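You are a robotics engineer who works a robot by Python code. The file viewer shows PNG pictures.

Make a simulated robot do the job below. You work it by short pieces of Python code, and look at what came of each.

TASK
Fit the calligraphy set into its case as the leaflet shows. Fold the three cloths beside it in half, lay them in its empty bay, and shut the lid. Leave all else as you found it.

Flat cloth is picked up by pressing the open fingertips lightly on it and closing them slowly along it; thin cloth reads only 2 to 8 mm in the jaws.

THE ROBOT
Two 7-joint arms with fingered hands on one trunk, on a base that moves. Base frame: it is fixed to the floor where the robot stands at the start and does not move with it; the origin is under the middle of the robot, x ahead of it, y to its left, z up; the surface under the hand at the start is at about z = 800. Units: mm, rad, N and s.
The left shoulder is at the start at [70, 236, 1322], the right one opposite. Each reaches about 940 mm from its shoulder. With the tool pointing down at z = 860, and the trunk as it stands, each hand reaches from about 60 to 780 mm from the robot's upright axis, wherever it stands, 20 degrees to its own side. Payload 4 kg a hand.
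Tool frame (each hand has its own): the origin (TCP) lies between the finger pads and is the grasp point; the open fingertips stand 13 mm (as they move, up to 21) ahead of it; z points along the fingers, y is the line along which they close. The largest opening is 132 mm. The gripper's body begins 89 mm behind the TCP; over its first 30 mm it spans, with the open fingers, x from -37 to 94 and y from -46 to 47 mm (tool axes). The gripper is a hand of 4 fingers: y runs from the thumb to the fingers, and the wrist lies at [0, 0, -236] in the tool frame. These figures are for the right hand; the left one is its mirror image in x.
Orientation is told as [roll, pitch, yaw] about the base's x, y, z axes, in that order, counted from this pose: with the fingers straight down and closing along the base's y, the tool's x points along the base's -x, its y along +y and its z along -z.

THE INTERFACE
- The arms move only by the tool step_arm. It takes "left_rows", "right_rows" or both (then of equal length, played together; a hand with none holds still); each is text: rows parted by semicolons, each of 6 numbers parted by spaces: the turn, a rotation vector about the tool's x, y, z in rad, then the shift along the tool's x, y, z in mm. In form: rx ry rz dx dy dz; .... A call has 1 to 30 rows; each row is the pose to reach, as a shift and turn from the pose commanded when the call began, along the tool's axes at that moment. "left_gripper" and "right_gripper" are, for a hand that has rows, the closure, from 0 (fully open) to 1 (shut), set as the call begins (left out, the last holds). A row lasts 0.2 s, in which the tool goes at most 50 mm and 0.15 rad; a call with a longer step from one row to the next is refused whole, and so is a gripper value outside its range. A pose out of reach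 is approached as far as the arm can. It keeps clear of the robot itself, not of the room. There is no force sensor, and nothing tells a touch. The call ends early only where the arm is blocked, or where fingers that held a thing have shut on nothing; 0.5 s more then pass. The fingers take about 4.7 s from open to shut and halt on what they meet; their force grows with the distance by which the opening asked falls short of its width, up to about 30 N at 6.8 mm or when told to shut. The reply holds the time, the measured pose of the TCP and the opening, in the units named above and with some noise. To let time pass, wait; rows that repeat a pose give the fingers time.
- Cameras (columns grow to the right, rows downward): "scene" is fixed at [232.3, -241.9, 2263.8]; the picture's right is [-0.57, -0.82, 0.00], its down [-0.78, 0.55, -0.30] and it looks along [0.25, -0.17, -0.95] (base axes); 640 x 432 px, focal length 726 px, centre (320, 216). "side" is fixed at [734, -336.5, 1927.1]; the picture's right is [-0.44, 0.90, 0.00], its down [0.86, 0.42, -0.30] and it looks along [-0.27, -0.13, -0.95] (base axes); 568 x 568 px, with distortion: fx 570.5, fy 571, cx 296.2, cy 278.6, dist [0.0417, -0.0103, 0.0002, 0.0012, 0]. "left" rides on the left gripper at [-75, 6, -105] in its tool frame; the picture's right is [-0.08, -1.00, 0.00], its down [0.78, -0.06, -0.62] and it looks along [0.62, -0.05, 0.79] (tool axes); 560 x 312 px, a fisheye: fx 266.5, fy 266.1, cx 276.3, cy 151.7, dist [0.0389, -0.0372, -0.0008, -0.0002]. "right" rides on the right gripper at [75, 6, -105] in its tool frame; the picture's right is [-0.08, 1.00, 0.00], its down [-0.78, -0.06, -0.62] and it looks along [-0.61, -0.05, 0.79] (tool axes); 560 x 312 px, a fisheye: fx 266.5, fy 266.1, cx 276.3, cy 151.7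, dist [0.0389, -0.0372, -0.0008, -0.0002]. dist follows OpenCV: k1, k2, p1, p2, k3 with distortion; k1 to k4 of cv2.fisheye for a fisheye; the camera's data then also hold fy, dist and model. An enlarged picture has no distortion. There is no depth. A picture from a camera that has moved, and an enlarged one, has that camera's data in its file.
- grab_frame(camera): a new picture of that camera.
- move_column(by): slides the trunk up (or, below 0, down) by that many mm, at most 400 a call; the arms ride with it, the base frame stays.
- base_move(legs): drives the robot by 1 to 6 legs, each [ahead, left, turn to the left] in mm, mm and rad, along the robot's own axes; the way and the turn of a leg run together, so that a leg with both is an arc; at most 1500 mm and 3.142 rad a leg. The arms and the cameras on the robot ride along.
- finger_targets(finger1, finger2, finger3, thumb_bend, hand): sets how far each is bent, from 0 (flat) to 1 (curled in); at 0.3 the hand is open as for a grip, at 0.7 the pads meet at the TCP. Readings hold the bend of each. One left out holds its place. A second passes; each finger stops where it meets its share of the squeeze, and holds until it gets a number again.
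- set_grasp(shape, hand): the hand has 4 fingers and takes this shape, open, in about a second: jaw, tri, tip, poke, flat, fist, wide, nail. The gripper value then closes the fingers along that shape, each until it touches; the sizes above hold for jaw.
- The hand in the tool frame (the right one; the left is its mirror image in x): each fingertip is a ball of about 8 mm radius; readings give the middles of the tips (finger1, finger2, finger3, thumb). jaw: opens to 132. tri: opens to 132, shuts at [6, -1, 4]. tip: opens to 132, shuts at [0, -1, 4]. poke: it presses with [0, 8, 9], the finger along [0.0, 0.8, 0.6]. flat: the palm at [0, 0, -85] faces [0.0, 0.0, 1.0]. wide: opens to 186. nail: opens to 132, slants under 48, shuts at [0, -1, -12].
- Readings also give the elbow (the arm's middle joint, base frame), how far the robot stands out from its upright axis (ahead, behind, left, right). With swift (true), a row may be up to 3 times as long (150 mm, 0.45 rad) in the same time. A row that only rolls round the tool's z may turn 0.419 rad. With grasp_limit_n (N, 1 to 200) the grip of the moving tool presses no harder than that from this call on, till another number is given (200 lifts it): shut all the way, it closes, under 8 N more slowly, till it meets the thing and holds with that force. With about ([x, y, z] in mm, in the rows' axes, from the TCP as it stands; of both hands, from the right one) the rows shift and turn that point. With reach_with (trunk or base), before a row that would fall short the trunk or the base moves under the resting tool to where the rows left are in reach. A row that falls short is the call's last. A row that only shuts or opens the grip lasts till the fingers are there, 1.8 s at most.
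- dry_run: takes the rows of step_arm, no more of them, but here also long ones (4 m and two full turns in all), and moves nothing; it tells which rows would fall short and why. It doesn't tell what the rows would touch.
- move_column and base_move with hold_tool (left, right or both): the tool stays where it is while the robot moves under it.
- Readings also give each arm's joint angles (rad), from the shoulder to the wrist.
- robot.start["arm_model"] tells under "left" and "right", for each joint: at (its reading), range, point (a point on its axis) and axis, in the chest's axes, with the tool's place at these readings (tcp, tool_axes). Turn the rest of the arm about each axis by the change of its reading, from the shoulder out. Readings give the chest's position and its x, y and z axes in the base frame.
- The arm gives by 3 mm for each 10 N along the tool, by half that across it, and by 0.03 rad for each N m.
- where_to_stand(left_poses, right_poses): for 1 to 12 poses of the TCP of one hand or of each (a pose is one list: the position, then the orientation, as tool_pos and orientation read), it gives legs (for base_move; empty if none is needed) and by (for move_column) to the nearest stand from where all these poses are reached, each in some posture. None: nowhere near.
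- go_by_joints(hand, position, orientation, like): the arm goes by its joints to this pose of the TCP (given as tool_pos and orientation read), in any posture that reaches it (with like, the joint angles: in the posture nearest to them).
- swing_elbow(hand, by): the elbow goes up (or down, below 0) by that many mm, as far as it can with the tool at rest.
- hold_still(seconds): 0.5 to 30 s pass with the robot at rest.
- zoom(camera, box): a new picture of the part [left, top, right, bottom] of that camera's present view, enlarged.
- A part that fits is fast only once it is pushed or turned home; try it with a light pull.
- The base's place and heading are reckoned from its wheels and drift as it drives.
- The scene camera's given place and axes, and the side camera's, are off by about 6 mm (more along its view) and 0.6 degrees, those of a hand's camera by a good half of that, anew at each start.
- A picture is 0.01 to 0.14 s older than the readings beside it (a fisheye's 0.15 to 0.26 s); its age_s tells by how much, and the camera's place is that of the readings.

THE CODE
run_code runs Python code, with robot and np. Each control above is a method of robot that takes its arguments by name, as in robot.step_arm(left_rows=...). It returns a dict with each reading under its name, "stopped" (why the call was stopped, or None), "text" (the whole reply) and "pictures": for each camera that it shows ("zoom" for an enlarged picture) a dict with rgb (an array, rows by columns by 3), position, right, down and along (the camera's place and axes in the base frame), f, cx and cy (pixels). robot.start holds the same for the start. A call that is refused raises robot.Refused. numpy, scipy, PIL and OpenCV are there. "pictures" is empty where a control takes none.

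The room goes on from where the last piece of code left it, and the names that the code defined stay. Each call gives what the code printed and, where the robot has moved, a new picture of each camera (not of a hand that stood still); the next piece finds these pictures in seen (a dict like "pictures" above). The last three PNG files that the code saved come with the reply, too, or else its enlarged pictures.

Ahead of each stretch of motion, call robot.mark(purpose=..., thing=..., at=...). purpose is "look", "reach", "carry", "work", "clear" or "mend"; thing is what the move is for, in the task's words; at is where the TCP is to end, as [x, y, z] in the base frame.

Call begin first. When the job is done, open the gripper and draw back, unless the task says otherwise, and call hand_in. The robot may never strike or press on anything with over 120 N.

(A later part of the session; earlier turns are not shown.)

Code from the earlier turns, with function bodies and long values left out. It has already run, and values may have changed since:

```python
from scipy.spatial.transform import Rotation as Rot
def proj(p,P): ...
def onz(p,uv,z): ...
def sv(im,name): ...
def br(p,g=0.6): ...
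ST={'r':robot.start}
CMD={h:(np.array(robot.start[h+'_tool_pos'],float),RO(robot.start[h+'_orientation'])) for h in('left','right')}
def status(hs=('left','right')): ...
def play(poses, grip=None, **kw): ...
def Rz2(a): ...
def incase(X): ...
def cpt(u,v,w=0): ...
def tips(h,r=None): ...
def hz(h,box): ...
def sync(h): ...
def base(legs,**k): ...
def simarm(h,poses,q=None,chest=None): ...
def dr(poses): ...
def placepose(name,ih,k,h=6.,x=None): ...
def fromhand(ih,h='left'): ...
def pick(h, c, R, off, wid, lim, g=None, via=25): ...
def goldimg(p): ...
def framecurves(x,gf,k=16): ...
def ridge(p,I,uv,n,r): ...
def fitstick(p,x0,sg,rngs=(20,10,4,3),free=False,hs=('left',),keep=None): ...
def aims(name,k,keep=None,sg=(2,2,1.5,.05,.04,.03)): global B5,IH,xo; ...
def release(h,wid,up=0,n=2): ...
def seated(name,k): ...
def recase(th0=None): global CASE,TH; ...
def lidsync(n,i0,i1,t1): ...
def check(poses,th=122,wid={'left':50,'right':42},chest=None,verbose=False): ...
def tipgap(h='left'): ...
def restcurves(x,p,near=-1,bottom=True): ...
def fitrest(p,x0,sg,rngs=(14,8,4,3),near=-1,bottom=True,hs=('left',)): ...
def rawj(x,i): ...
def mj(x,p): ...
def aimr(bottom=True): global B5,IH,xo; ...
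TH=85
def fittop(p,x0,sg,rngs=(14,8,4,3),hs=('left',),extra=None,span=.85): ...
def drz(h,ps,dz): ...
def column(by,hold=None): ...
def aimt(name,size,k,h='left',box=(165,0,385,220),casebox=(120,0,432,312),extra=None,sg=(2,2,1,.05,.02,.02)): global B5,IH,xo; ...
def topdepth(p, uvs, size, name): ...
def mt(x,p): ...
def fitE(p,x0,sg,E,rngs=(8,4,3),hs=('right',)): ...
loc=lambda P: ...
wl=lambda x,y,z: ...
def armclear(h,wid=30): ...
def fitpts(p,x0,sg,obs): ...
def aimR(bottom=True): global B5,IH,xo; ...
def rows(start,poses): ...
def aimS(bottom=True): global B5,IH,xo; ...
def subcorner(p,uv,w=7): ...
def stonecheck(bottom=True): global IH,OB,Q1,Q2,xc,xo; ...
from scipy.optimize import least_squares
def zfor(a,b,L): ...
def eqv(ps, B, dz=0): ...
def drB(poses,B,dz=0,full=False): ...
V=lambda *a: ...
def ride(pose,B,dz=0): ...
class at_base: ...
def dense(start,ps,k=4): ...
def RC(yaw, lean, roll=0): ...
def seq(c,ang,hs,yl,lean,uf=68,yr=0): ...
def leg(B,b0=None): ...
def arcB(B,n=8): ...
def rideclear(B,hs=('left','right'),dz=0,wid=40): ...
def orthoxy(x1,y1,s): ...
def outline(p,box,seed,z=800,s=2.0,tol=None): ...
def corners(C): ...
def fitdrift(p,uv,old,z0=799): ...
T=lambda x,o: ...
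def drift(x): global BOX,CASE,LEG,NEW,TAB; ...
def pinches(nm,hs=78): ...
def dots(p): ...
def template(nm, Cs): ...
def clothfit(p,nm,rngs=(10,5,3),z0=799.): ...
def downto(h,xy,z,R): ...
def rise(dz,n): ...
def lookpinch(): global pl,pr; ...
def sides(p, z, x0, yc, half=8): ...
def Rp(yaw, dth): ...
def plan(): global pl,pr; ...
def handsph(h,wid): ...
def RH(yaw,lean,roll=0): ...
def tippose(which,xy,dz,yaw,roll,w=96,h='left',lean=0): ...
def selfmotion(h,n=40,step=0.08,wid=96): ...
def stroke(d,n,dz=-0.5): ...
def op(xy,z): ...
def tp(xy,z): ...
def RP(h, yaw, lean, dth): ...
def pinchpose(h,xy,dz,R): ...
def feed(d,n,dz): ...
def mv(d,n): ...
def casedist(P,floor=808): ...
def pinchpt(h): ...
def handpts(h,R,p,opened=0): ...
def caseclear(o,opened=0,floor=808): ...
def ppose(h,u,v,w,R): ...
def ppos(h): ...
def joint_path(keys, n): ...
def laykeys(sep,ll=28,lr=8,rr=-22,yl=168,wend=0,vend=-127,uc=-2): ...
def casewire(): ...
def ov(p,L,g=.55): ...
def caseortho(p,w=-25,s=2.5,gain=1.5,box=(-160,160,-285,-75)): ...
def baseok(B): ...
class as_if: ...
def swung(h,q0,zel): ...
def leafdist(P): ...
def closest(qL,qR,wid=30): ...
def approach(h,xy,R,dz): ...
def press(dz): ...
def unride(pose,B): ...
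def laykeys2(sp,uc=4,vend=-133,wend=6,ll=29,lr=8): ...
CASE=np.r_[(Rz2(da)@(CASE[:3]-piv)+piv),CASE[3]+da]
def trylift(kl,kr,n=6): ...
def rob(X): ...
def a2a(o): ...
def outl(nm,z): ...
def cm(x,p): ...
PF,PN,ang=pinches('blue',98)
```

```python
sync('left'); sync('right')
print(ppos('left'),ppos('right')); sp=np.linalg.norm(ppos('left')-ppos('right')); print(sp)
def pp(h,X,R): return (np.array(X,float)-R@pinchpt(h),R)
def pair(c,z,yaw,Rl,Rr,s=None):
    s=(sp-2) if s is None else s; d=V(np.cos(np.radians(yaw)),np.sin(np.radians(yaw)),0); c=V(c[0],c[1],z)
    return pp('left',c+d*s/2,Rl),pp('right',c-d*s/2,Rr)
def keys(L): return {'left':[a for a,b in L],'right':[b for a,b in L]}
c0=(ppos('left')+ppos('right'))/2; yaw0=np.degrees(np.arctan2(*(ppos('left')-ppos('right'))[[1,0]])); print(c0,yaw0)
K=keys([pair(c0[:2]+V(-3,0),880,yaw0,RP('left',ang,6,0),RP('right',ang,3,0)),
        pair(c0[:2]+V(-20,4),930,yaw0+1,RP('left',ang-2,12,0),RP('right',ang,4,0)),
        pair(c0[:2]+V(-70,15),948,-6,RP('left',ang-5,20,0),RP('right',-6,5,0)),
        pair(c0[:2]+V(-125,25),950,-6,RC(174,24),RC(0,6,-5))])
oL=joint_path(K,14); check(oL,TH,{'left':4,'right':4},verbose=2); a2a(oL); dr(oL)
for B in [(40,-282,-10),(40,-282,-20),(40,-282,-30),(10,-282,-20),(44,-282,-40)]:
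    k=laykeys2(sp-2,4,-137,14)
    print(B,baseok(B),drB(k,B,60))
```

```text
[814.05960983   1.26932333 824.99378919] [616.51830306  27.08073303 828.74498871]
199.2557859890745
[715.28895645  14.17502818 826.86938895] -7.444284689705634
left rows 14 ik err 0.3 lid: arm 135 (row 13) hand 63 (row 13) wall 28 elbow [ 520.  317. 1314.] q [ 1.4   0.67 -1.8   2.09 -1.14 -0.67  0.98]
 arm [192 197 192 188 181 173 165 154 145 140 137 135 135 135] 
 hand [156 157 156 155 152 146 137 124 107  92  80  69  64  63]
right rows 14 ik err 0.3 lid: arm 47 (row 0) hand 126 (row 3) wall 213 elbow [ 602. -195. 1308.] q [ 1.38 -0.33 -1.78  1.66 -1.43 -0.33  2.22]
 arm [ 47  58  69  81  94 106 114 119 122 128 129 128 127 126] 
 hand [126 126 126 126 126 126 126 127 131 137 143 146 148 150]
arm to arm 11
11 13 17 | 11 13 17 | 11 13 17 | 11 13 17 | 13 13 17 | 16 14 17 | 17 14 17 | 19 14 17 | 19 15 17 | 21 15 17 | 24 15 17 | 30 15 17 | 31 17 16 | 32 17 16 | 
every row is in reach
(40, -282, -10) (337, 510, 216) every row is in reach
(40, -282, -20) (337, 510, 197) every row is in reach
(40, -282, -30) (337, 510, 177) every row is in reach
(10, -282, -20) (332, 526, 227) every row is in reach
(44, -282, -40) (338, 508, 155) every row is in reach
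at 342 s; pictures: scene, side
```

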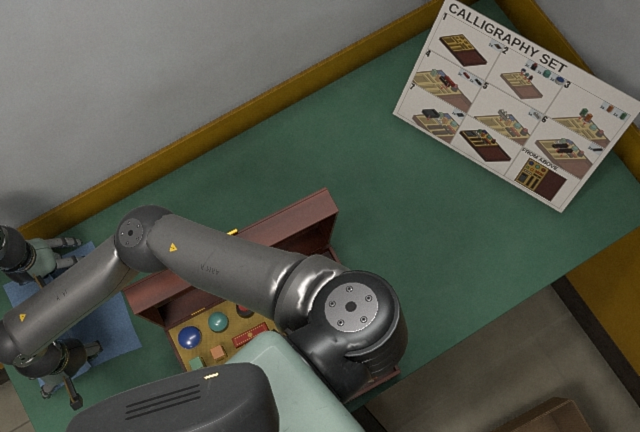

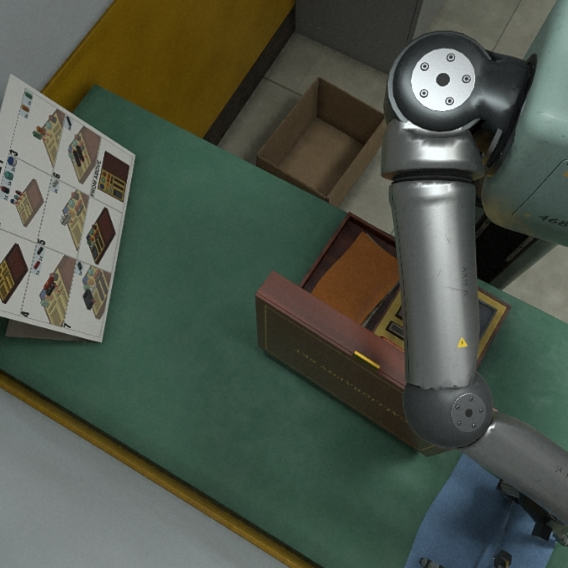

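```python
def planall(B,M2,vr=10,uc=-16,verbose=False,dzc=60):
    rp={'left':ppose('left',uc+(sp-2)/2,vr,178,RC(176,24)),'right':ppose('right',uc-(sp-2)/2,vr,178,RC(0,5,-5))}
    e={h:eqv([rp[h]],B,dzc)[0] for h in rp}
    Pl=e['left'][0]+e['left'][1]@pinchpt('left'); Pr=e['right'][0]+e['right'][1]@pinchpt('right'); ce=(Pl+Pr)/2; ye=np.degrees(np.arctan2(*(Pl-Pr)[[1,0]]))
    def mid(f,z):
        Rs=[CMD[h][1]@Rot.from_rotvec(f*Rot.from_matrix(CMD[h][1].T@e[h][1]).as_rotvec()).as_matrix() for h in('left','right')]
        return pair(c0[:2]*(1-f)+ce[:2]*f,z,yaw0*(1-f)+ye*f,*Rs)
    K=keys([mid(0.02,880),mid(0.12,930),mid(0.45,948),(e['left'],e['right'])])
    oL=joint_path(K,15); print('--- B',B,'ride centre',ce.round(),round(ye,1)); check(oL,TH,{'left':4,'right':4}); 
    q={h:simarm(h,oL[h])[-1][0] for h in oL}; ps={h:oL[h][-1] for h in oL}
    with as_if(q,ps):
        with at_base((209.9,-150.7,np.degrees(.115)),dzc):
            if verbose:
                rideclear(M2,wid=4)
                with at_base(M2): rideclear(B,wid=4)
        with at_base(B,dzc):
            k=laykeys2(sp-2,4,-137,14)
            k0={'left':[ppose('left',-14+(sp-2)/2,-150,172,RC(178,22)),ppose('left',-12+(sp-2)/2,-290,150,RC(176,22))],'right':[ppose('right',-14-(sp-2)/2,-150,172,RC(0,5,-8)),ppose('right',-12-(sp-2)/2,-290,150,RC(0,6,-12))]}
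            o=joint_path({h:k0[h]+k[h] for h in k},26); check(o,TH,{'left':4,'right':4},verbose=verbose)
            if verbose:
                for h in o: print(h,np.array([s[0] for s in simarm(h,o[h])])[::4].round(2))
    return oL
for B in [(40,-282,-10),(40,-282,-20),(40,-282,-30)]:
    oL=planall(B,(55,-180,3),vr={-10:10,-20:-30,-30:-70}[B[2]],verbose=True)
```

```text
1 69 68 67 66 65 64 63 62 61 60 61 65 75 81 77 74 73 73 80 76 69 64
 62 62] 
 hand [30 28 27 26 25 24 23 23 22 22 19 18 26 37 51 56 47 28 18 18 27 31 30 35
 27 24]
right rows 26 ik err 1.6 lid: arm 178 (row 23) hand 181 (row 19) wall 403 elbow [ 168. -726. 1168.] q [ 0.44  0.64 -1.42  2.   -0.68 -0.85  0.52]
arm to arm 9
left [[ 1.4   0.55 -1.84  2.21 -1.44 -0.75  1.68]
 [ 1.45  0.24 -1.88  2.01 -1.44 -0.62  1.84]
 [ 1.43 -0.02 -1.85  1.75 -1.44 -0.56  1.84]
 [ 1.38 -0.28 -1.86  1.39 -1.38 -0.51  1.7 ]
 [ 1.16 -0.32 -1.8   1.18 -1.34 -0.77  1.44]
 [ 1.17 -0.08 -1.9   1.47 -1.27 -0.88  1.43]
 [ 1.14  0.08 -2.05  1.54 -1.01 -0.92  1.29]]
right [[ 1.36 -0.27 -1.81  1.93 -1.45 -0.38  2.13]
 [ 1.37 -0.   -1.85  2.22 -1.42 -0.47  2.14]
 [ 1.36  0.35 -1.91  2.43 -1.32 -0.59  1.95]
 [ 0.78  0.9  -1.35  2.49 -1.43 -0.69  1.33]
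 [ 0.52  1.14 -1.31  2.37 -0.89 -0.67  0.69]
 [ 0.5   0.88 -1.35  2.23 -0.85 -0.76  0.68]
 [ 0.44  0.66 -1.41  2.02 -0.7  -0.85  0.54]]
--- B (40, -282, -20) ride centre [514.  45. 950.] 20.2
left rows 15 ik err 0.1 lid: arm 134 (row 10) hand 87 (row 11) wall 28 elbow [ 541.  295. 1335.] q [ 1.49  0.58 -2.    2.3  -1.44 -0.74  1.95]
right rows 15 ik err 0.2 lid: arm 49 (row 0) hand 115 (row 7) wall 207 elbow [ 602. -200. 1296.] q [ 1.35 -0.32 -1.81  1.92 -1.44 -0.37  2.  ]
arm to arm 12
[ 191. -155.    6.] (508, 332, 68) [('left', 86, array([ 587.,   69., 1015.])), ('right', 161, array([ 397.,   21., 1014.]))]
[ 171. -159.    6.] (496, 342, 88) [('left', 77, array([ 570.,   62., 1015.])), ('right', 171, array([ 379.,   15., 1014.]))]
[ 152. -163.    5.] (485, 353, 108) [('left', 69, array([ 552.,   55., 1015.])), ('right', 171, array([ 361.,   10., 1014.]))]
[ 133. -167.    5.] (474, 365, 128) [('left', 66, array([ 534.,   48., 1015.])), ('right', 171, array([ 343.,    4., 1014.]))]
[ 113. -170.    4.] (464, 377, 148) [('left', 65, array([ 517.,   42., 1015.])), ('right', 174, array([ 3.250e+02, -1.000e+00,  1.014e+03]))]
[  94. -174.    4.] (455, 390, 168) [('left', 61, array([ 499.,   35., 1015.])), ('right', 178, array([ 307.,   -6., 1014.]))]
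[  74. -177.    3.] (447, 403, 189) [('left', 62, array([ 481.,   28., 1015.])), ('right', 185, array([ 289.,  -11., 1014.]))]
[  55. -180.    3.] (440, 417, 209) [('left', 69, array([ 463.,   22., 1015.])), ('right', 193, array([ 271.,  -16., 1014.]))]
[  55. -193.    0.] (427, 427, 213) [('left', 46, array([ 473.,  -12., 1015.])), ('right', 192, array([ 279.,  -40., 1014.]))]
[  55. -206.   -3.] (415, 438, 218) [('left', 37, array([ 482.,  -46., 1015.])), ('right', 193, array([ 286.,  -64., 1014.]))]
[  54. -219.   -6.] (402, 449, 214) [('left', 44, array([ 488.,  -80., 1015.])), ('right', 196, array([ 292.,  -89., 1014.]))]
[  53. -232.   -8.] (389, 461, 210) [('left', 35, array([ 493., -115., 1015.])), ('right', 202, array([ 297., -114., 1014.]))]
[  50. -245.  -11.] (376, 473, 205) [('left', 40, array([ 496., -150., 1015.])), ('right', 196, array([ 300., -139., 1014.]))]
[  48. -257.  -14.] (363, 485, 202) [('left', 35, array([ 497., -185., 1015.])), ('right', 191, array([ 302., -165., 1014.]))]
[  44. -270.  -17.] (350, 498, 199) [('left', 32, array([ 497., -220., 1015.])), ('right', 188, array([ 303., -190., 1014.]))]
[  40. -282.  -20.] (337, 510, 197) [('left', 30, array([ 495., -255., 1015.])), ('right', 186, array([ 303., -215., 1014.]))]
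left rows 26 ik err 0.2 lid: arm 60 (row 10) hand 15 (row 18) wall 298 elbow [ 506. -184. 1318.] q [ 1.3   0.11 -2.3   1.67 -0.98 -0.83  1.65]
 arm [72 70 68 67 66 65 64 63 62 61 60 61 64 72 80 80 75 74 72 75 82 87 79 71
 67 65] 
 hand [30 28 26 25 24 23 21 22 22 18 18 26 35 48 55 52 37 22 15 21 30 30 30 34
 27 24]
right rows 26 ik err 0.2 lid: arm 174 (row 25) hand 181 (row 19) wall 445 elbow [ 230. -720. 1227.] q [ 0.93  0.42 -1.95  1.92 -0.6  -0.68  0.82]
arm to arm 15
left [[ 1.5   0.54 -2.    2.28 -1.44 -0.72  1.97]
 [ 1.5   0.29 -1.95  2.08 -1.44 -0.6   2.04]
 [ 1.47  0.06 -1.91  1.81 -1.43 -0.52  2.  ]
 [ 1.42 -0.15 -1.91  1.49 -1.38 -0.48  1.86]
 [ 1.36 -0.18 -2.03  1.45 -1.3  -0.59  1.79]
 [ 1.35 -0.01 -2.15  1.64 -1.21 -0.73  1.77]
 [ 1.3   0.1  -2.29  1.67 -1.01 -0.83  1.67]]
right [[ 1.35 -0.29 -1.81  1.96 -1.43 -0.38  2.  ]
 [ 1.36 -0.   -1.85  2.2  -1.38 -0.46  1.93]
 [ 1.36  0.36 -1.89  2.37 -1.26 -0.54  1.68]
 [ 1.31  0.76 -1.93  2.4  -1.05 -0.57  1.2 ]
 [ 1.15  0.87 -1.95  2.28 -0.76 -0.57  0.82]
 [ 1.05  0.64 -1.93  2.14 -0.69 -0.63  0.86]
 [ 0.94  0.44 -1.95  1.95 -0.61 -0.68  0.82]]
--- B (40, -282, -30) ride centre [495.  61. 950.] 30.2
left rows 15 ik err 0.1 lid: arm 144 (row 9) hand 106 (row 9) wall 28 elbow [ 547.  289. 1359.] q [ 1.58  0.55 -2.14  2.36 -1.44 -0.72  2.22]
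right rows 15 ik err 0.2 lid: arm 49 (row 0) hand 114 (row 6) wall 207 elbow [ 601. -197. 1298.] q [ 1.36 -0.33 -1.82  1.95 -1.41 -0.37  1.85]
arm to arm 12
[ 191. -155.    6.] (508, 332, 68) [('left', 118, array([ 562.,  100., 1015.])), ('right', 169, array([ 383.,   19., 1014.]))]
[ 171. -159.    6.] (496, 342, 88) [('left', 109, array([ 545.,   93., 1015.])), ('right', 175, array([ 366.,   14., 1014.]))]
[ 152. -163.    5.] (485, 353, 108) [('left', 103, array([ 527.,   86., 1015.])), ('right', 174, array([ 348.,    8., 1014.]))]
[ 133. -167.    5.] (474, 365, 128) [('left', 100, array([ 510.,   80., 1015.])), ('right', 174, array([ 330.,    3., 1014.]))]
[ 113. -170.    4.] (464, 377, 148) [('left', 100, array([ 493.,   73., 1015.])), ('right', 177, array([ 312.,   -2., 1014.]))]
[  94. -174.    4.] (455, 390, 168) [('left', 102, array([ 475.,   67., 1015.])), ('right', 181, array([ 293.,   -7., 1014.]))]
[  74. -177.    3.] (447, 403, 189) [('left', 101, array([ 457.,   60., 1015.])), ('right', 187, array([ 275.,  -12., 1014.]))]
[  55. -180.    3.] (440, 417, 209) [('left', 104, array([ 440.,   54., 1015.])), ('right', 195, array([ 257.,  -17., 1014.]))]
[  56. -193.   -1.] (428, 426, 215) [('left', 63, array([ 457.,   13., 1015.])), ('right', 194, array([ 270.,  -45., 1014.]))]
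[  57. -206.   -5.] (415, 437, 213) [('left', 37, array([ 471.,  -30., 1015.])), ('right', 196, array([ 280.,  -73., 1014.]))]
[  56. -219.   -9.] (402, 448, 205) [('left', 36, array([ 482.,  -73., 1015.])), ('right', 203, array([ 289., -103., 1014.]))]
[  55. -232.  -13.] (389, 460, 197) [('left', 37, array([ 490., -117., 1015.])), ('right', 202, array([ 295., -133., 1014.]))]
[  53. -245.  -18.] (376, 472, 191) [('left', 39, array([ 495., -161., 1015.])), ('right', 194, array([ 299., -163., 1014.]))]
[  49. -258.  -22.] (363, 485, 185) [('left', 33, array([ 497., -206., 1015.])), ('right', 189, array([ 301., -194., 1014.]))]
[  45. -270.  -26.] (350, 498, 181) [('left', 30, array([ 495., -251., 1015.])), ('right', 186, array([ 301., -225., 1014.]))]
[  40. -282.  -30.] (337, 510, 177) [('left', 30, array([ 490., -295., 1015.])), ('right', 186, array([ 298., -255., 1014.]))]
left rows 26 ik err 0.2 lid: arm 58 (row 25) hand 16 (row 18) wall 263 elbow [ 536. -228. 1325.] q [ 1.32  0.22 -2.37  1.78 -1.02 -0.87  1.85]
 arm [71 69 67 65 64 63 62 62 61 60 61 64 71 79 80 76 74 73 72 77 85 84 76 67
 61 58] 
 hand [29 27 25 23 23 21 22 22 17 19 26 35 47 55 54 43 26 18 16 25 34 30 31 33
 26 24]
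right rows 26 ik err 0.3 lid: arm 179 (row 25) hand 181 (row 18) wall 487 elbow [ 193. -710. 1227.] q [ 0.96  0.26 -1.97  1.83 -0.67 -0.6   0.79]
arm to arm 16
left [[ 1.58  0.53 -2.13  2.34 -1.44 -0.7   2.23]
 [ 1.56  0.35 -2.04  2.14 -1.42 -0.57  2.22]
 [ 1.52  0.14 -1.98  1.87 -1.41 -0.49  2.14]
 [ 1.45 -0.03 -2.01  1.58 -1.34 -0.48  2.  ]
 [ 1.42 -0.01 -2.11  1.66 -1.32 -0.61  2.01]
 [ 1.39  0.13 -2.23  1.78 -1.23 -0.75  1.97]
 [ 1.33  0.22 -2.36  1.78 -1.04 -0.86  1.86]]
right [[ 1.36 -0.3  -1.82  1.98 -1.41 -0.37  1.84]
 [ 1.37  0.   -1.85  2.17 -1.32 -0.44  1.7 ]
 [ 1.37  0.34 -1.88  2.28 -1.2  -0.47  1.43]
 [ 1.3   0.64 -1.93  2.25 -1.   -0.48  1.01]
 [ 1.18  0.64 -1.93  2.18 -0.82 -0.5   0.84]
 [ 1.08  0.44 -1.93  2.03 -0.76 -0.55  0.84]
 [ 0.97  0.28 -1.96  1.85 -0.68 -0.6   0.8 ]]
at 342 s; pictures: none, as the robot has not moved
```

```python
BL=(42,-280,-23); M2=(58,-180,3)
oL=planall(BL,M2,vr=-40,uc=-20); dr(oL); a2a(oL)
robot.mark(purpose='work',thing='blue cloth (fold in half)',at=[float(v) for v in oL['left'][-1][0].round()])
play(oL); status(); print(ST['r']['left_fingertips'],ST['r']['right_fingertips'],np.linalg.norm(tips('left')[[1,3]].mean(0)-tips('right')[[1,3]].mean(0)))
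pl=hz('left',[60,0,500,312]); pr=hz('right',[60,0,500,312]); sv(np.hstack([br(pl),br(pr)]),'a.png')
```

```text
--- B (42, -280, -23) ride centre [502.  48. 950.] 23.2
left rows 15 ik err 0.1 lid: arm 135 (row 9) hand 90 (row 10) wall 28 elbow [ 548.  286. 1347.] q [ 1.54  0.55 -2.07  2.33 -1.44 -0.74  2.08]
right rows 15 ik err 0.2 lid: arm 49 (row 0) hand 114 (row 6) wall 207 elbow [ 600. -197. 1296.] q [ 1.35 -0.33 -1.82  1.94 -1.44 -0.38  1.98]
arm to arm 12
left rows 26 ik err 0.2 lid: arm 60 (row 10) hand 15 (row 18) wall 285 elbow [ 516. -197. 1320.] q [ 1.3   0.13 -2.32  1.7  -1.   -0.84  1.72]
right rows 26 ik err 0.2 lid: arm 176 (row 25) hand 181 (row 19) wall 456 elbow [ 219. -718. 1227.] q [ 0.94  0.38 -1.96  1.9  -0.62 -0.66  0.8 ]
arm to arm 14
every row is in reach
12 13 17 | 14 13 17 | 16 13 17 | 21 13 17 | 29 13 17 | 39 14 17 | 40 39 65 | 37 39 65 | 34 39 65 | 32 39 65 | 31 39 65 | 30 39 65 | 28 17 15 | 20 17 15 | 16 17 15 | 
left [591.8  86.3 953.7] [  -1.5   24.  -161.6] w 0.0 err [ 0.   2.9 -1. ] [-0.2 -0.1 -0.5] elbow [553.0, 274.1, 1379.0] q [1.646, 0.51, -2.21, 2.349, -1.306, -0.733, 2.066]
right [406.   26.1 955.1] [ 5.5 -4.7 22.4] w 8.8 err [0.9 2.5 1.5] [ 0.3  0.5 -0.8] elbow [599.0, -185.0, 1344.9] q [1.511, -0.38, -1.901, 1.962, -1.258, -0.286, 2.035]
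t 345.5 chest [216.0, -147.2, 1373.7] base [209.9, -150.7, 0.115] stopped None
[[-23.2, 78.0, 3.8], [-0.2, 6.2, 5.9], [22.5, 77.8, 3.9], [0.5, -10.7, 4.7]] [[23.8, 77.5, 3.5], [0.2, -8.4, 1.1], [-23.1, 84.3, 1.8], [-0.2, -24.9, 3.3]] 196.88314259789146
at 346 s; pictures: scene, right, left, side, a.png
```

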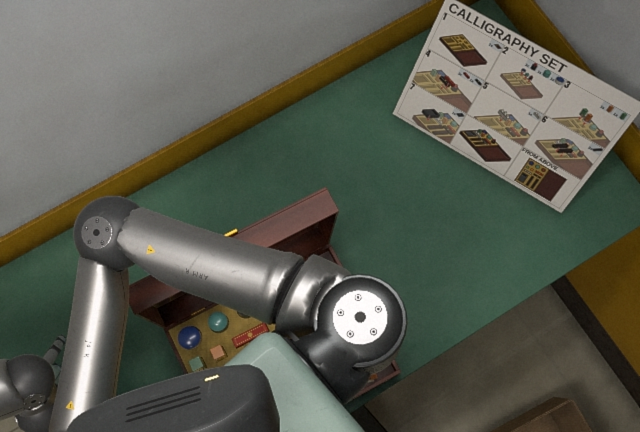

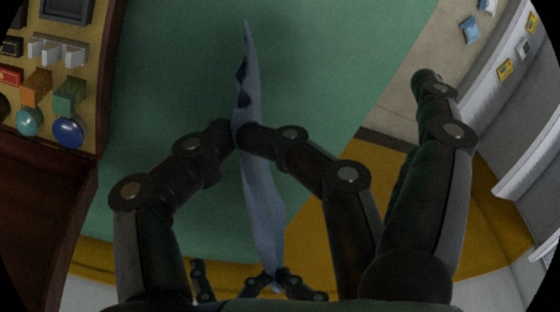

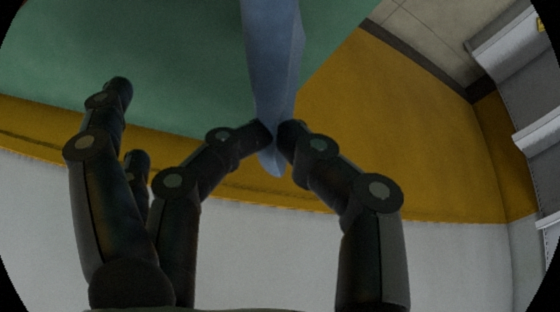

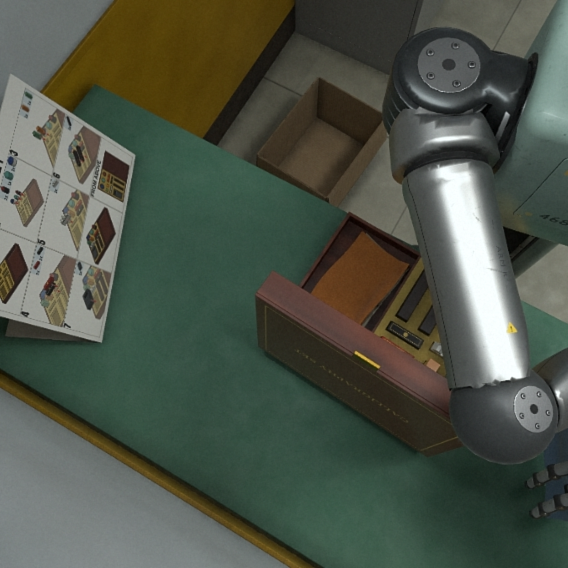

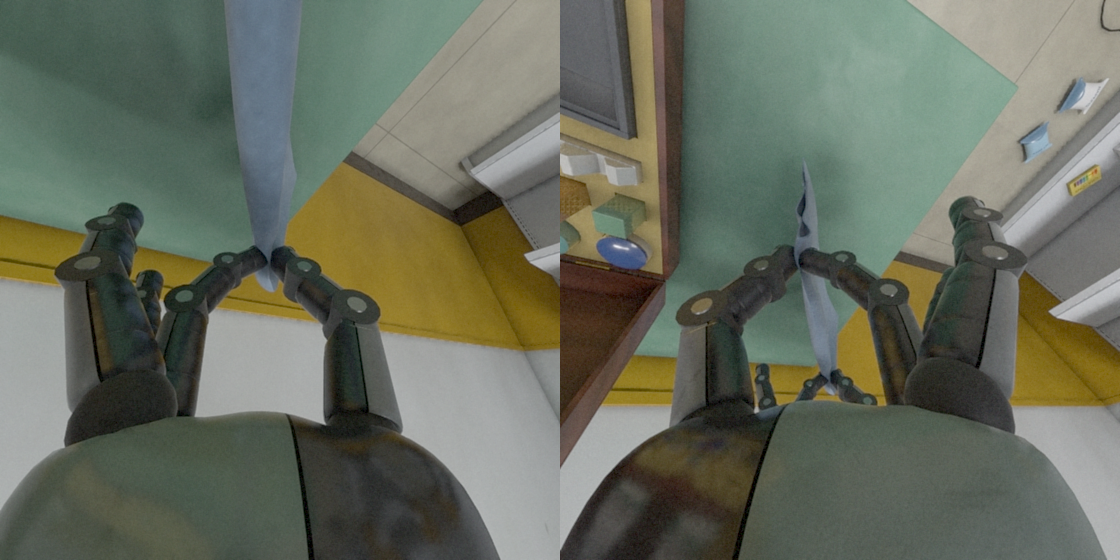

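```python
robot.mark(purpose='carry',thing='blue cloth',at=[float(v) for v in cpt(100,-137,14).round()])
column(60)
m1=rideclear(M2,wid=4)
with at_base(M2): m2=rideclear(BL,wid=4)
if min(m1,m2)>25:
    base([leg(M2),leg(BL,b0=[M2[0],M2[1],np.radians(M2[2])])]); status()
    pl=hz('left',[0,0,560,312]); pr=hz('right',[0,0,560,312]); sv(np.hstack([ov(pl,casewire()),ov(pr,casewire())]),'a.png')
```

```text
column None [216.4, -146.5, 1432.9]
[ 191. -155.    6.] (508, 331, 68) [('left', 97, array([ 573.,   81., 1014.])), ('right', 169, array([ 386.,   22., 1015.]))]
[ 172. -159.    6.] (496, 342, 88) [('left', 88, array([ 556.,   74., 1014.])), ('right', 180, array([ 368.,   17., 1015.]))]
[ 153. -163.    5.] (485, 353, 107) [('left', 82, array([ 539.,   67., 1014.])), ('right', 191, array([ 351.,   11., 1015.]))]
[ 134. -167.    5.] (475, 364, 127) [('left', 80, array([ 522.,   60., 1014.])), ('right', 204, array([ 333.,    6., 1015.]))]
[ 115. -170.    4.] (465, 376, 146) [('left', 80, array([ 504.,   53., 1014.])), ('right', 218, array([3.160e+02, 1.000e+00, 1.015e+03]))]
[  96. -174.    4.] (456, 389, 166) [('left', 77, array([ 487.,   47., 1014.])), ('right', 228, array([ 298.,   -4., 1015.]))]
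[  77. -177.    3.] (448, 401, 186) [('left', 78, array([ 470.,   41., 1014.])), ('right', 233, array([ 280.,   -9., 1015.]))]
[  58. -180.    3.] (441, 415, 206) [('left', 84, array([ 452.,   34., 1014.])), ('right', 239, array([ 262.,  -14., 1015.]))]
[  59. -193.   -0.] (428, 425, 211) [('left', 55, array([ 4.640e+02, -1.000e+00,  1.014e+03])), ('right', 236, array([ 272.,  -39., 1015.]))]
[  58. -206.   -4.] (416, 436, 215) [('left', 43, array([ 474.,  -37., 1014.])), ('right', 226, array([ 280.,  -64., 1015.]))]
[  57. -218.   -7.] (403, 447, 209) [('left', 44, array([ 482.,  -74., 1014.])), ('right', 214, array([ 287.,  -89., 1015.]))]
[  56. -231.  -10.] (390, 459, 204) [('left', 40, array([ 488., -111., 1014.])), ('right', 206, array([ 292., -115., 1015.]))]
[  53. -243.  -13.] (378, 471, 199) [('left', 42, array([ 492., -148., 1014.])), ('right', 200, array([ 296., -141., 1015.]))]
[  50. -256.  -16.] (365, 483, 195) [('left', 39, array([ 494., -185., 1014.])), ('right', 195, array([ 298., -168., 1015.]))]
[  46. -268.  -20.] (352, 495, 192) [('left', 36, array([ 493., -223., 1014.])), ('right', 191, array([ 299., -194., 1015.]))]
[  42. -280.  -23.] (339, 508, 189) [('left', 34, array([ 490., -260., 1014.])), ('right', 190, array([ 299., -220., 1015.]))]
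None [  40.2   -275.9     -0.394]
left [ 490.8 -252.1 1013.4] [ -1.4  23.9 169.7] w 0.0 err [0. 0. 0.] [-0.4  0.1 -0.1] elbow [545.8, -70.1, 1439.0] q [1.646, 0.515, -2.204, 2.351, -1.307, -0.728, 2.063]
right [ 298.2 -215.2 1014.4] [ 5.4 -4.6 -6.5] w 8.8 err [0. 0. 0.] [ 0.5  0.4 -0.5] elbow [363.9, -495.9, 1404.9] q [1.513, -0.382, -1.899, 1.96, -1.257, -0.283, 2.035]
t 350.0 chest [49.0, -274.7, 1432.9] base [40.2, -275.9, -0.394] stopped None
at 350 s; pictures: scene, right, left, side, a.png
```

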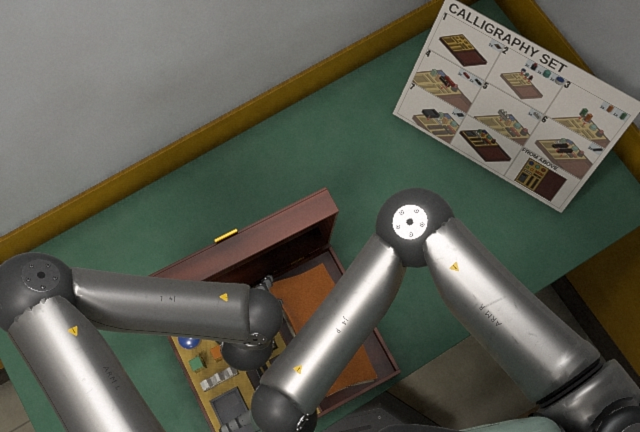

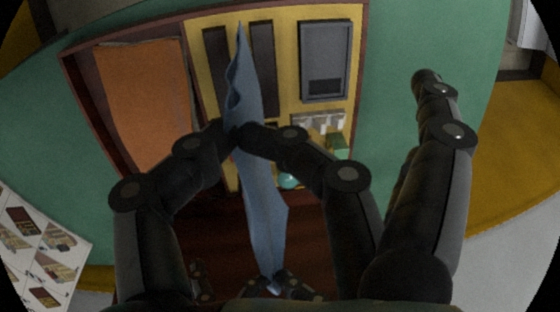

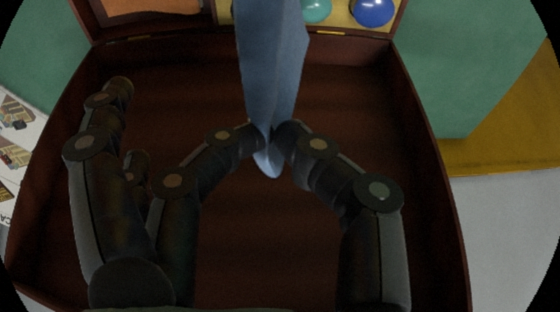

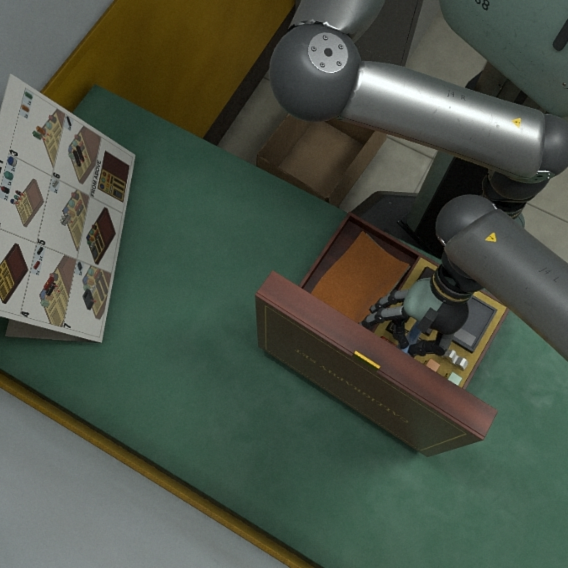

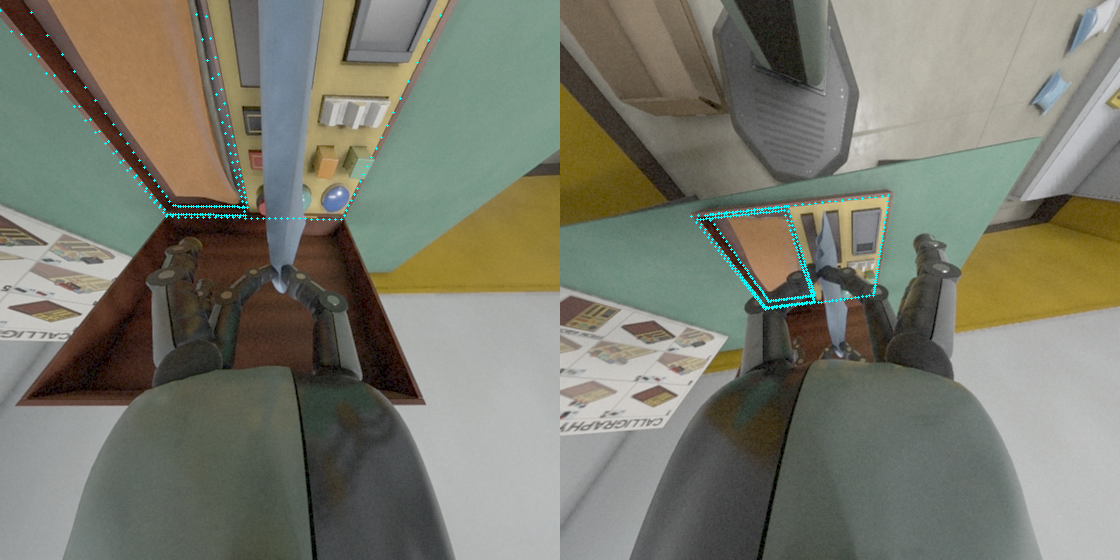

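```python
pr1=hz('right',[40,0,200,130]); pr2=hz('right',[270,0,400,110]); pl1=hz('left',[60,0,220,100]); pl2=hz('left',[320,0,450,100])
sv(np.vstack([np.hstack([br(pr1,.5),br(pr2,.5)]),np.hstack([br(pl1,.5),br(pl2,.5)])]),'a.png')
for p,X in((pr1,cpt(-146,-268.3,1)),(pr2,cpt(-146,101,1)),(pl1,cpt(146,-268.3,1)),(pl2,cpt(146,101,1))): print(proj(p,X).round(1))
```

```text
[168.8 296.4]
[382.1  66.2]
[210.2 309. ]
[246.6 291.5]
at 352 s; pictures: a.png
```

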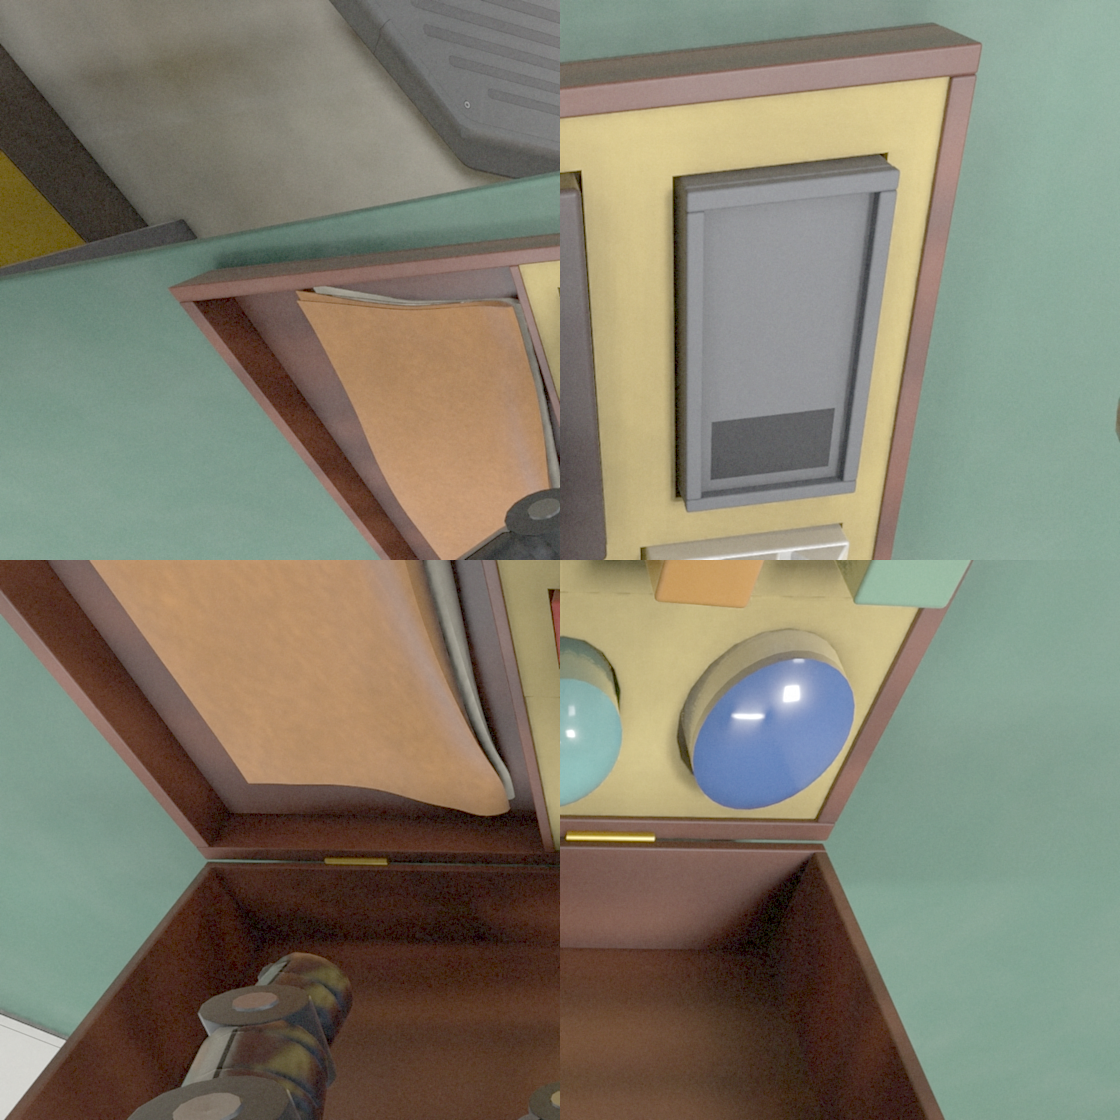

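```python
ob=[(pr1,(170,289),cpt(-146,-268.3,1)),(pr2,(421,44),cpt(-146,101,1)),(pl1,(207,298),cpt(146,-268.3,1)),(pl2,(269,278),cpt(146,101,1))]
for p,u,X in ob: print(incase(onz(p,u,833)).round(1),incase(X).round(1))
def fit2(ob):
    def res(x): return np.concatenate([proj(p,np.r_[Rz2(x[2])[:2,:2]@X[:2]+x[:2],x[3]])-u for p,u,X in ob])
    s=least_squares(res,[0,0,0,833],x_scale=[1,1,.002,1]); print(s.x[:2].round(1),np.degrees(s.x[2]).round(2),s.x[3].round(1),s.fun.round(1),'centre shift',(Rz2(s.x[2])[:2,:2]@cpt(0,-180)[:2]+s.x[:2]-cpt(0,-180)[:2]).round(1)); return s.x
xr=fit2(ob[:2]); xl=fit2(ob[2:]); xa=fit2(ob)
```

```text
[-149.2 -265.     1. ] [-146.  -268.3    1. ]
[-150.1  110.5    1. ] [-146.  101.    1.]
[ 139.9 -265.4    1. ] [ 146.  -268.3    1. ]
[140.6 106.4   1. ] [146. 101.   1.]
[-4.3  7.3] 0.13 837.7 [-0. -0.  0. -0.] centre shift [-3.5  8.1]
[-5.7  6.4] -0.12 834.6 [0. 0. 0. 0.] centre shift [-6.5  5.6]
[-3.3  9.8] -0.34 835.0 [-0.1 -7.6 -3.7 -1.   3.1  1.2  2.   5.3] centre shift [-5.6  7.4]
at 352 s; pictures: none, as the robot has not moved
```

```python
drift(V(-5,6.3,0)); print(CASE)
k=laykeys2(sp-2,1,-137,13)
s2=(sp-2)/2
k0={'left':[ppose('left',-18+s2,-150,172,RC(178,23)),ppose('left',-16+s2,-285,152,RC(176,22))],'right':[ppose('right',-18-s2,-150,172,RC(0,5,-8)),ppose('right',-16-s2,-285,152,RC(0,6,-12))]}
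o1=joint_path({h:k0[h]+k[h][:1] for h in k},12); check(o1,TH,{'left':4,'right':4},verbose=True); dr(o1); a2a(o1)
q={h:simarm(h,o1[h])[-1][0] for h in o1}
with as_if(q,{h:o1[h][-1] for h in o1}):
    o2=joint_path({h:k[h][1:] for h in k},14); check(o2,TH,{'left':4,'right':4},verbose=True); caseclear(o2,0,822)
print([round(np.linalg.norm((a[0]+a[1]@pinchpt('left'))-(b[0]+b[1]@pinchpt('right'))),1) for a,b in zip(o1['left']+o2['left'],o1['right']+o2['right'])])
```

```text
[ 4.13659458e+02 -2.08228898e+02  8.32000000e+02 -1.11265174e-01]
left rows 12 ik err 0.2 lid: arm 65 (row 7) hand 22 (row 7) wall 283 elbow [ 455. -311. 1369.] q [ 1.43 -0.26 -2.09  1.38 -1.24 -0.44  1.88]
 arm [71 71 71 71 70 69 67 65 65 72 80 84] 
 hand [29 29 29 29 26 28 26 22 31 45 55 58]
right rows 12 ik err 0.0 lid: arm 218 (row 0) hand 186 (row 0) wall 441 elbow [ 165. -827. 1375.] q [ 1.41  0.8  -2.24  2.3  -0.66 -0.53  0.88]
arm to arm 7
left hand would fall short: row 3, 4 (row 3: the arm would meet the other arm; short by 4.0 mm and 0.0 rad; the last pose is in reach with the trunk moved by -500.0 mm; with reach_with the robot looks for a place from which the rows are in reach)
21 17 15 | 16 17 15 | 13 17 15 | 9 17 16 | 7 17 16 | 8 17 16 | 8 17 17 | 11 17 17 | 17 17 17 | 26 17 17 | 33 39 65 | 34 39 65 | 
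left rows 14 ik err 0.3 lid: arm 70 (row 13) hand 19 (row 4) wall 318 elbow [ 508. -214. 1334.] q [ 1.35  0.04 -2.42  1.71 -0.98 -0.79  1.82]
 arm [82 79 77 77 75 76 79 86 94 90 83 77 73 70] 
 hand [55 46 34 25 19 19 26 34 34 33 35 33 28 26]
right rows 14 ik err 0.3 lid: arm 177 (row 13) hand 184 (row 5) wall 527 elbow [ 258. -701. 1259.] q [ 1.08  0.31 -2.16  1.93 -0.49 -0.64  0.93]
arm to arm 35
left case [93, 90, 87, 83, 78, 69, 55, 42, 31, 23, 20, 9, 0, -3]
right case [99, 93, 86, 82, 78, 75, 73, 64, 54, 43, 32, 20, 12, 8]
[np.float64(197.5), np.float64(197.4), np.float64(197.3), np.float64(197.3), np.float64(197.3), np.float64(197.3), np.float64(197.3), np.float64(197.3), np.float64(197.3), np.float64(197.2), np.float64(197.3), np.float64(197.3), np.float64(197.3), np.float64(197.3), np.float64(197.3), np.float64(197.3), np.float64(197.3), np.float64(197.3), np.float64(197.3), np.float64(197.3), np.float64(197.3), np.float64(197.3), np.float64(197.3), np.float64(197.3), np.float64(197.3), np.float64(197.3)]
at 352 s; pictures: scene, side
```

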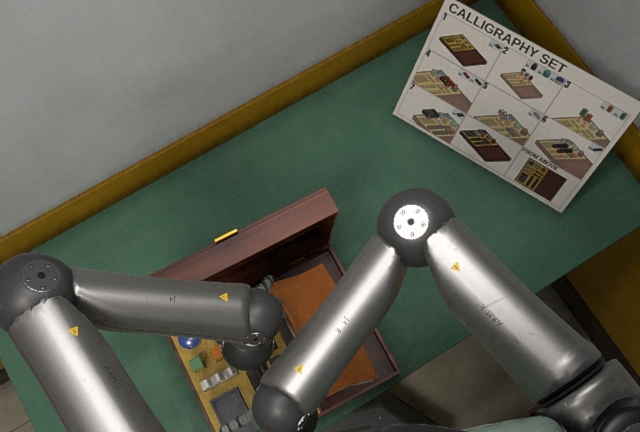

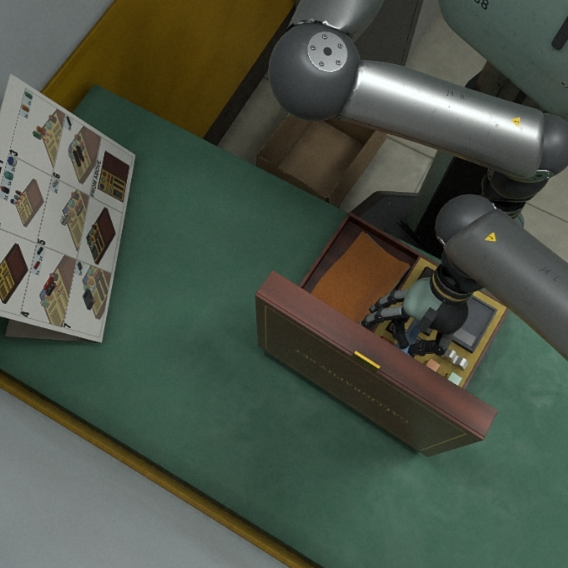

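```python
def laykeys3(uc=1,vend=-138,wend=13,ll=28,lroll=6,lr=8):
    k={'left':[],'right':[]}
    for v,w,du,f in[(-320,104,-16,.6),(-262,98,-14,.9),(-235,90,-7,1),(-203,70,-2,1),(-168,41,0,1),(vend,wend,0,1)]:
        k['left'].append(ppose('left',uc+du+s2,v,w,RC(183+(168-183)*f,16+(ll-16)*f,lroll))); k['right'].append(ppose('right',uc+du-s2,v,w,RC(0,5+(lr-5)*f,-10-12*f)))
    return k
k=laykeys3()
k0={'left':[ppose('left',-20+s2,-150,172,RC(177,22,5)),ppose('left',-18+s2,-285,152,RC(176,22,6))],'right':[ppose('right',-20-s2,-150,172,RC(0,9,-14)),ppose('right',-18-s2,-285,152,RC(0,8,-18))]}
o1=joint_path({h:k0[h]+k[h][:1] for h in k},12); check(o1,TH,{'left':4,'right':4},verbose=True); dr(o1); a2a(o1)
q={h:simarm(h,o1[h])[-1][0] for h in o1}
with as_if(q,{h:o1[h][-1] for h in o1}):
    o2=joint_path({h:k[h][1:] for h in k},14); check(o2,TH,{'left':4,'right':4},verbose=True); caseclear(o2,0,820)
dr({h:o1[h]+o2[h] for h in o1})
for h in k:
    for op in(0,17):
        C,r=handpts(h,k[h][-1][1],k[h][-1][0],op); d=casedist(C,820)-r; i=np.argsort(d)[:3]; print(h,op,[(int(j),int(d[j]),incase(C[j]).round().tolist()) for j in i])
```

```text
left rows 12 ik err 0.2 lid: arm 65 (row 8) hand 25 (row 7) wall 283 elbow [ 477. -283. 1368.] q [ 1.42 -0.16 -2.07  1.5  -1.14 -0.53  1.84]
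 arm [71 71 71 70 70 69 68 67 65 68 73 75] 
 hand [29 29 29 29 29 29 29 25 29 38 47 51]
right rows 12 ik err 0.2 lid: arm 220 (row 0) hand 187 (row 0) wall 441 elbow [ 155. -832. 1378.] q [ 1.42  0.83 -2.26  2.3  -0.61 -0.5   0.83]
arm to arm 27
every row is in reach
27 17 15 | 33 17 16 | 37 39 65 | 38 39 65 | 39 39 65 | 39 39 65 | 40 39 65 | 40 39 65 | 40 39 65 | 39 39 65 | 39 39 65 | 39 39 65 | 
left rows 14 ik err 0.3 lid: arm 60 (row 13) hand 23 (row 4) wall 306 elbow [ 522. -181. 1340.] q [ 1.37  0.14 -2.44  1.78 -0.75 -0.86  1.63]
 arm [75 75 76 77 79 82 87 90 87 79 72 66 62 60] 
 hand [48 42 36 28 23 23 30 38 38 37 38 34 29 27]
right rows 14 ik err 0.3 lid: arm 177 (row 13) hand 187 (row 6) wall 527 elbow [ 260. -701. 1262.] q [ 1.09  0.3  -2.17  1.93 -0.48 -0.63  0.94]
arm to arm 37
left case [98, 93, 89, 87, 84, 75, 62, 49, 39, 30, 27, 18, 10, 6]
right case [101, 93, 86, 82, 78, 75, 73, 65, 56, 45, 34, 22, 14, 10]
every row is in reach
left 0 [(0, 6, [60.0, -211.0, 3.0]), (1, 14, [56.0, -212.0, 11.0]), (12, 15, [102.0, -130.0, 14.0])]
left 17 [(0, 6, [60.0, -211.0, 3.0]), (15, 12, [89.0, -102.0, 48.0]), (12, 13, [104.0, -122.0, 14.0])]
right 0 [(12, 10, [-97.0, -145.0, 9.0]), (13, 19, [-98.0, -152.0, 18.0]), (4, 20, [-98.0, -131.0, 17.0])]
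right 17 [(12, 7, [-96.0, -153.0, 6.0]), (13, 16, [-98.0, -159.0, 15.0]), (4, 20, [-99.0, -123.0, 20.0])]
at 352 s; pictures: scene, side
```

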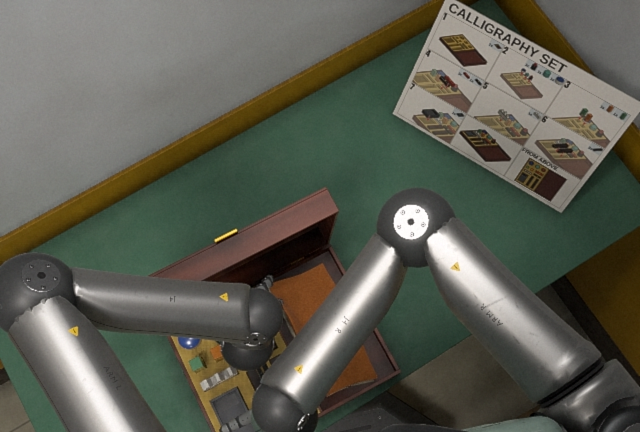

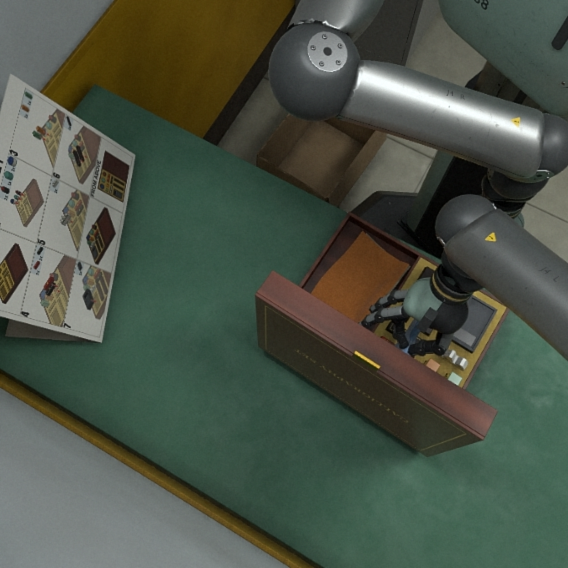

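```python
robot.mark(purpose='carry',thing='blue cloth',at=[float(v) for v in k['left'][-1][0].round()])
play({h:o1[h]+o2[h][:6] for h in o1}); status()
print([incase(tips(h)[[1,3]].mean(0)).round(1) for h in CMD],[incase(ppos(h)).round(1) for h in CMD])
pl=hz('left',[40,0,480,312]); pr=hz('right',[40,0,480,312]); sv(np.hstack([ov(pl,casewire()),ov(pr,casewire())]),'a.png')
```

```text
left [ 475.5 -452.7  925.8] [ -0.4  28.4 160.1] w 0.0 err [-2.2 -3.7  1.2] [-0.   0.2  0. ] elbow [503.0, -246.9, 1378.1] q [1.468, -0.016, -2.227, 1.777, -1.094, -0.707, 1.873]
right [ 282. -413.  927.] [22.5 -7.8 -7. ] w 8.8 err [-3.4 -1.8 -1.3] [ 0.5  0.2 -0.6] elbow [200.0, -797.9, 1319.9] q [1.237, 0.634, -2.133, 2.231, -0.578, -0.599, 0.904]
t 356.1 chest [47.3, -280.1, 1433.0] base [40.1, -276.3, -0.394] stopped None
[array([  91.7, -234.5,   89.2]), array([-107.1, -232.7,   86.7])] [array([  93.5, -230.6,   88. ]), array([-103.8, -230.6,   88.1])]
at 356 s; pictures: scene, right, left, side, a.png
```

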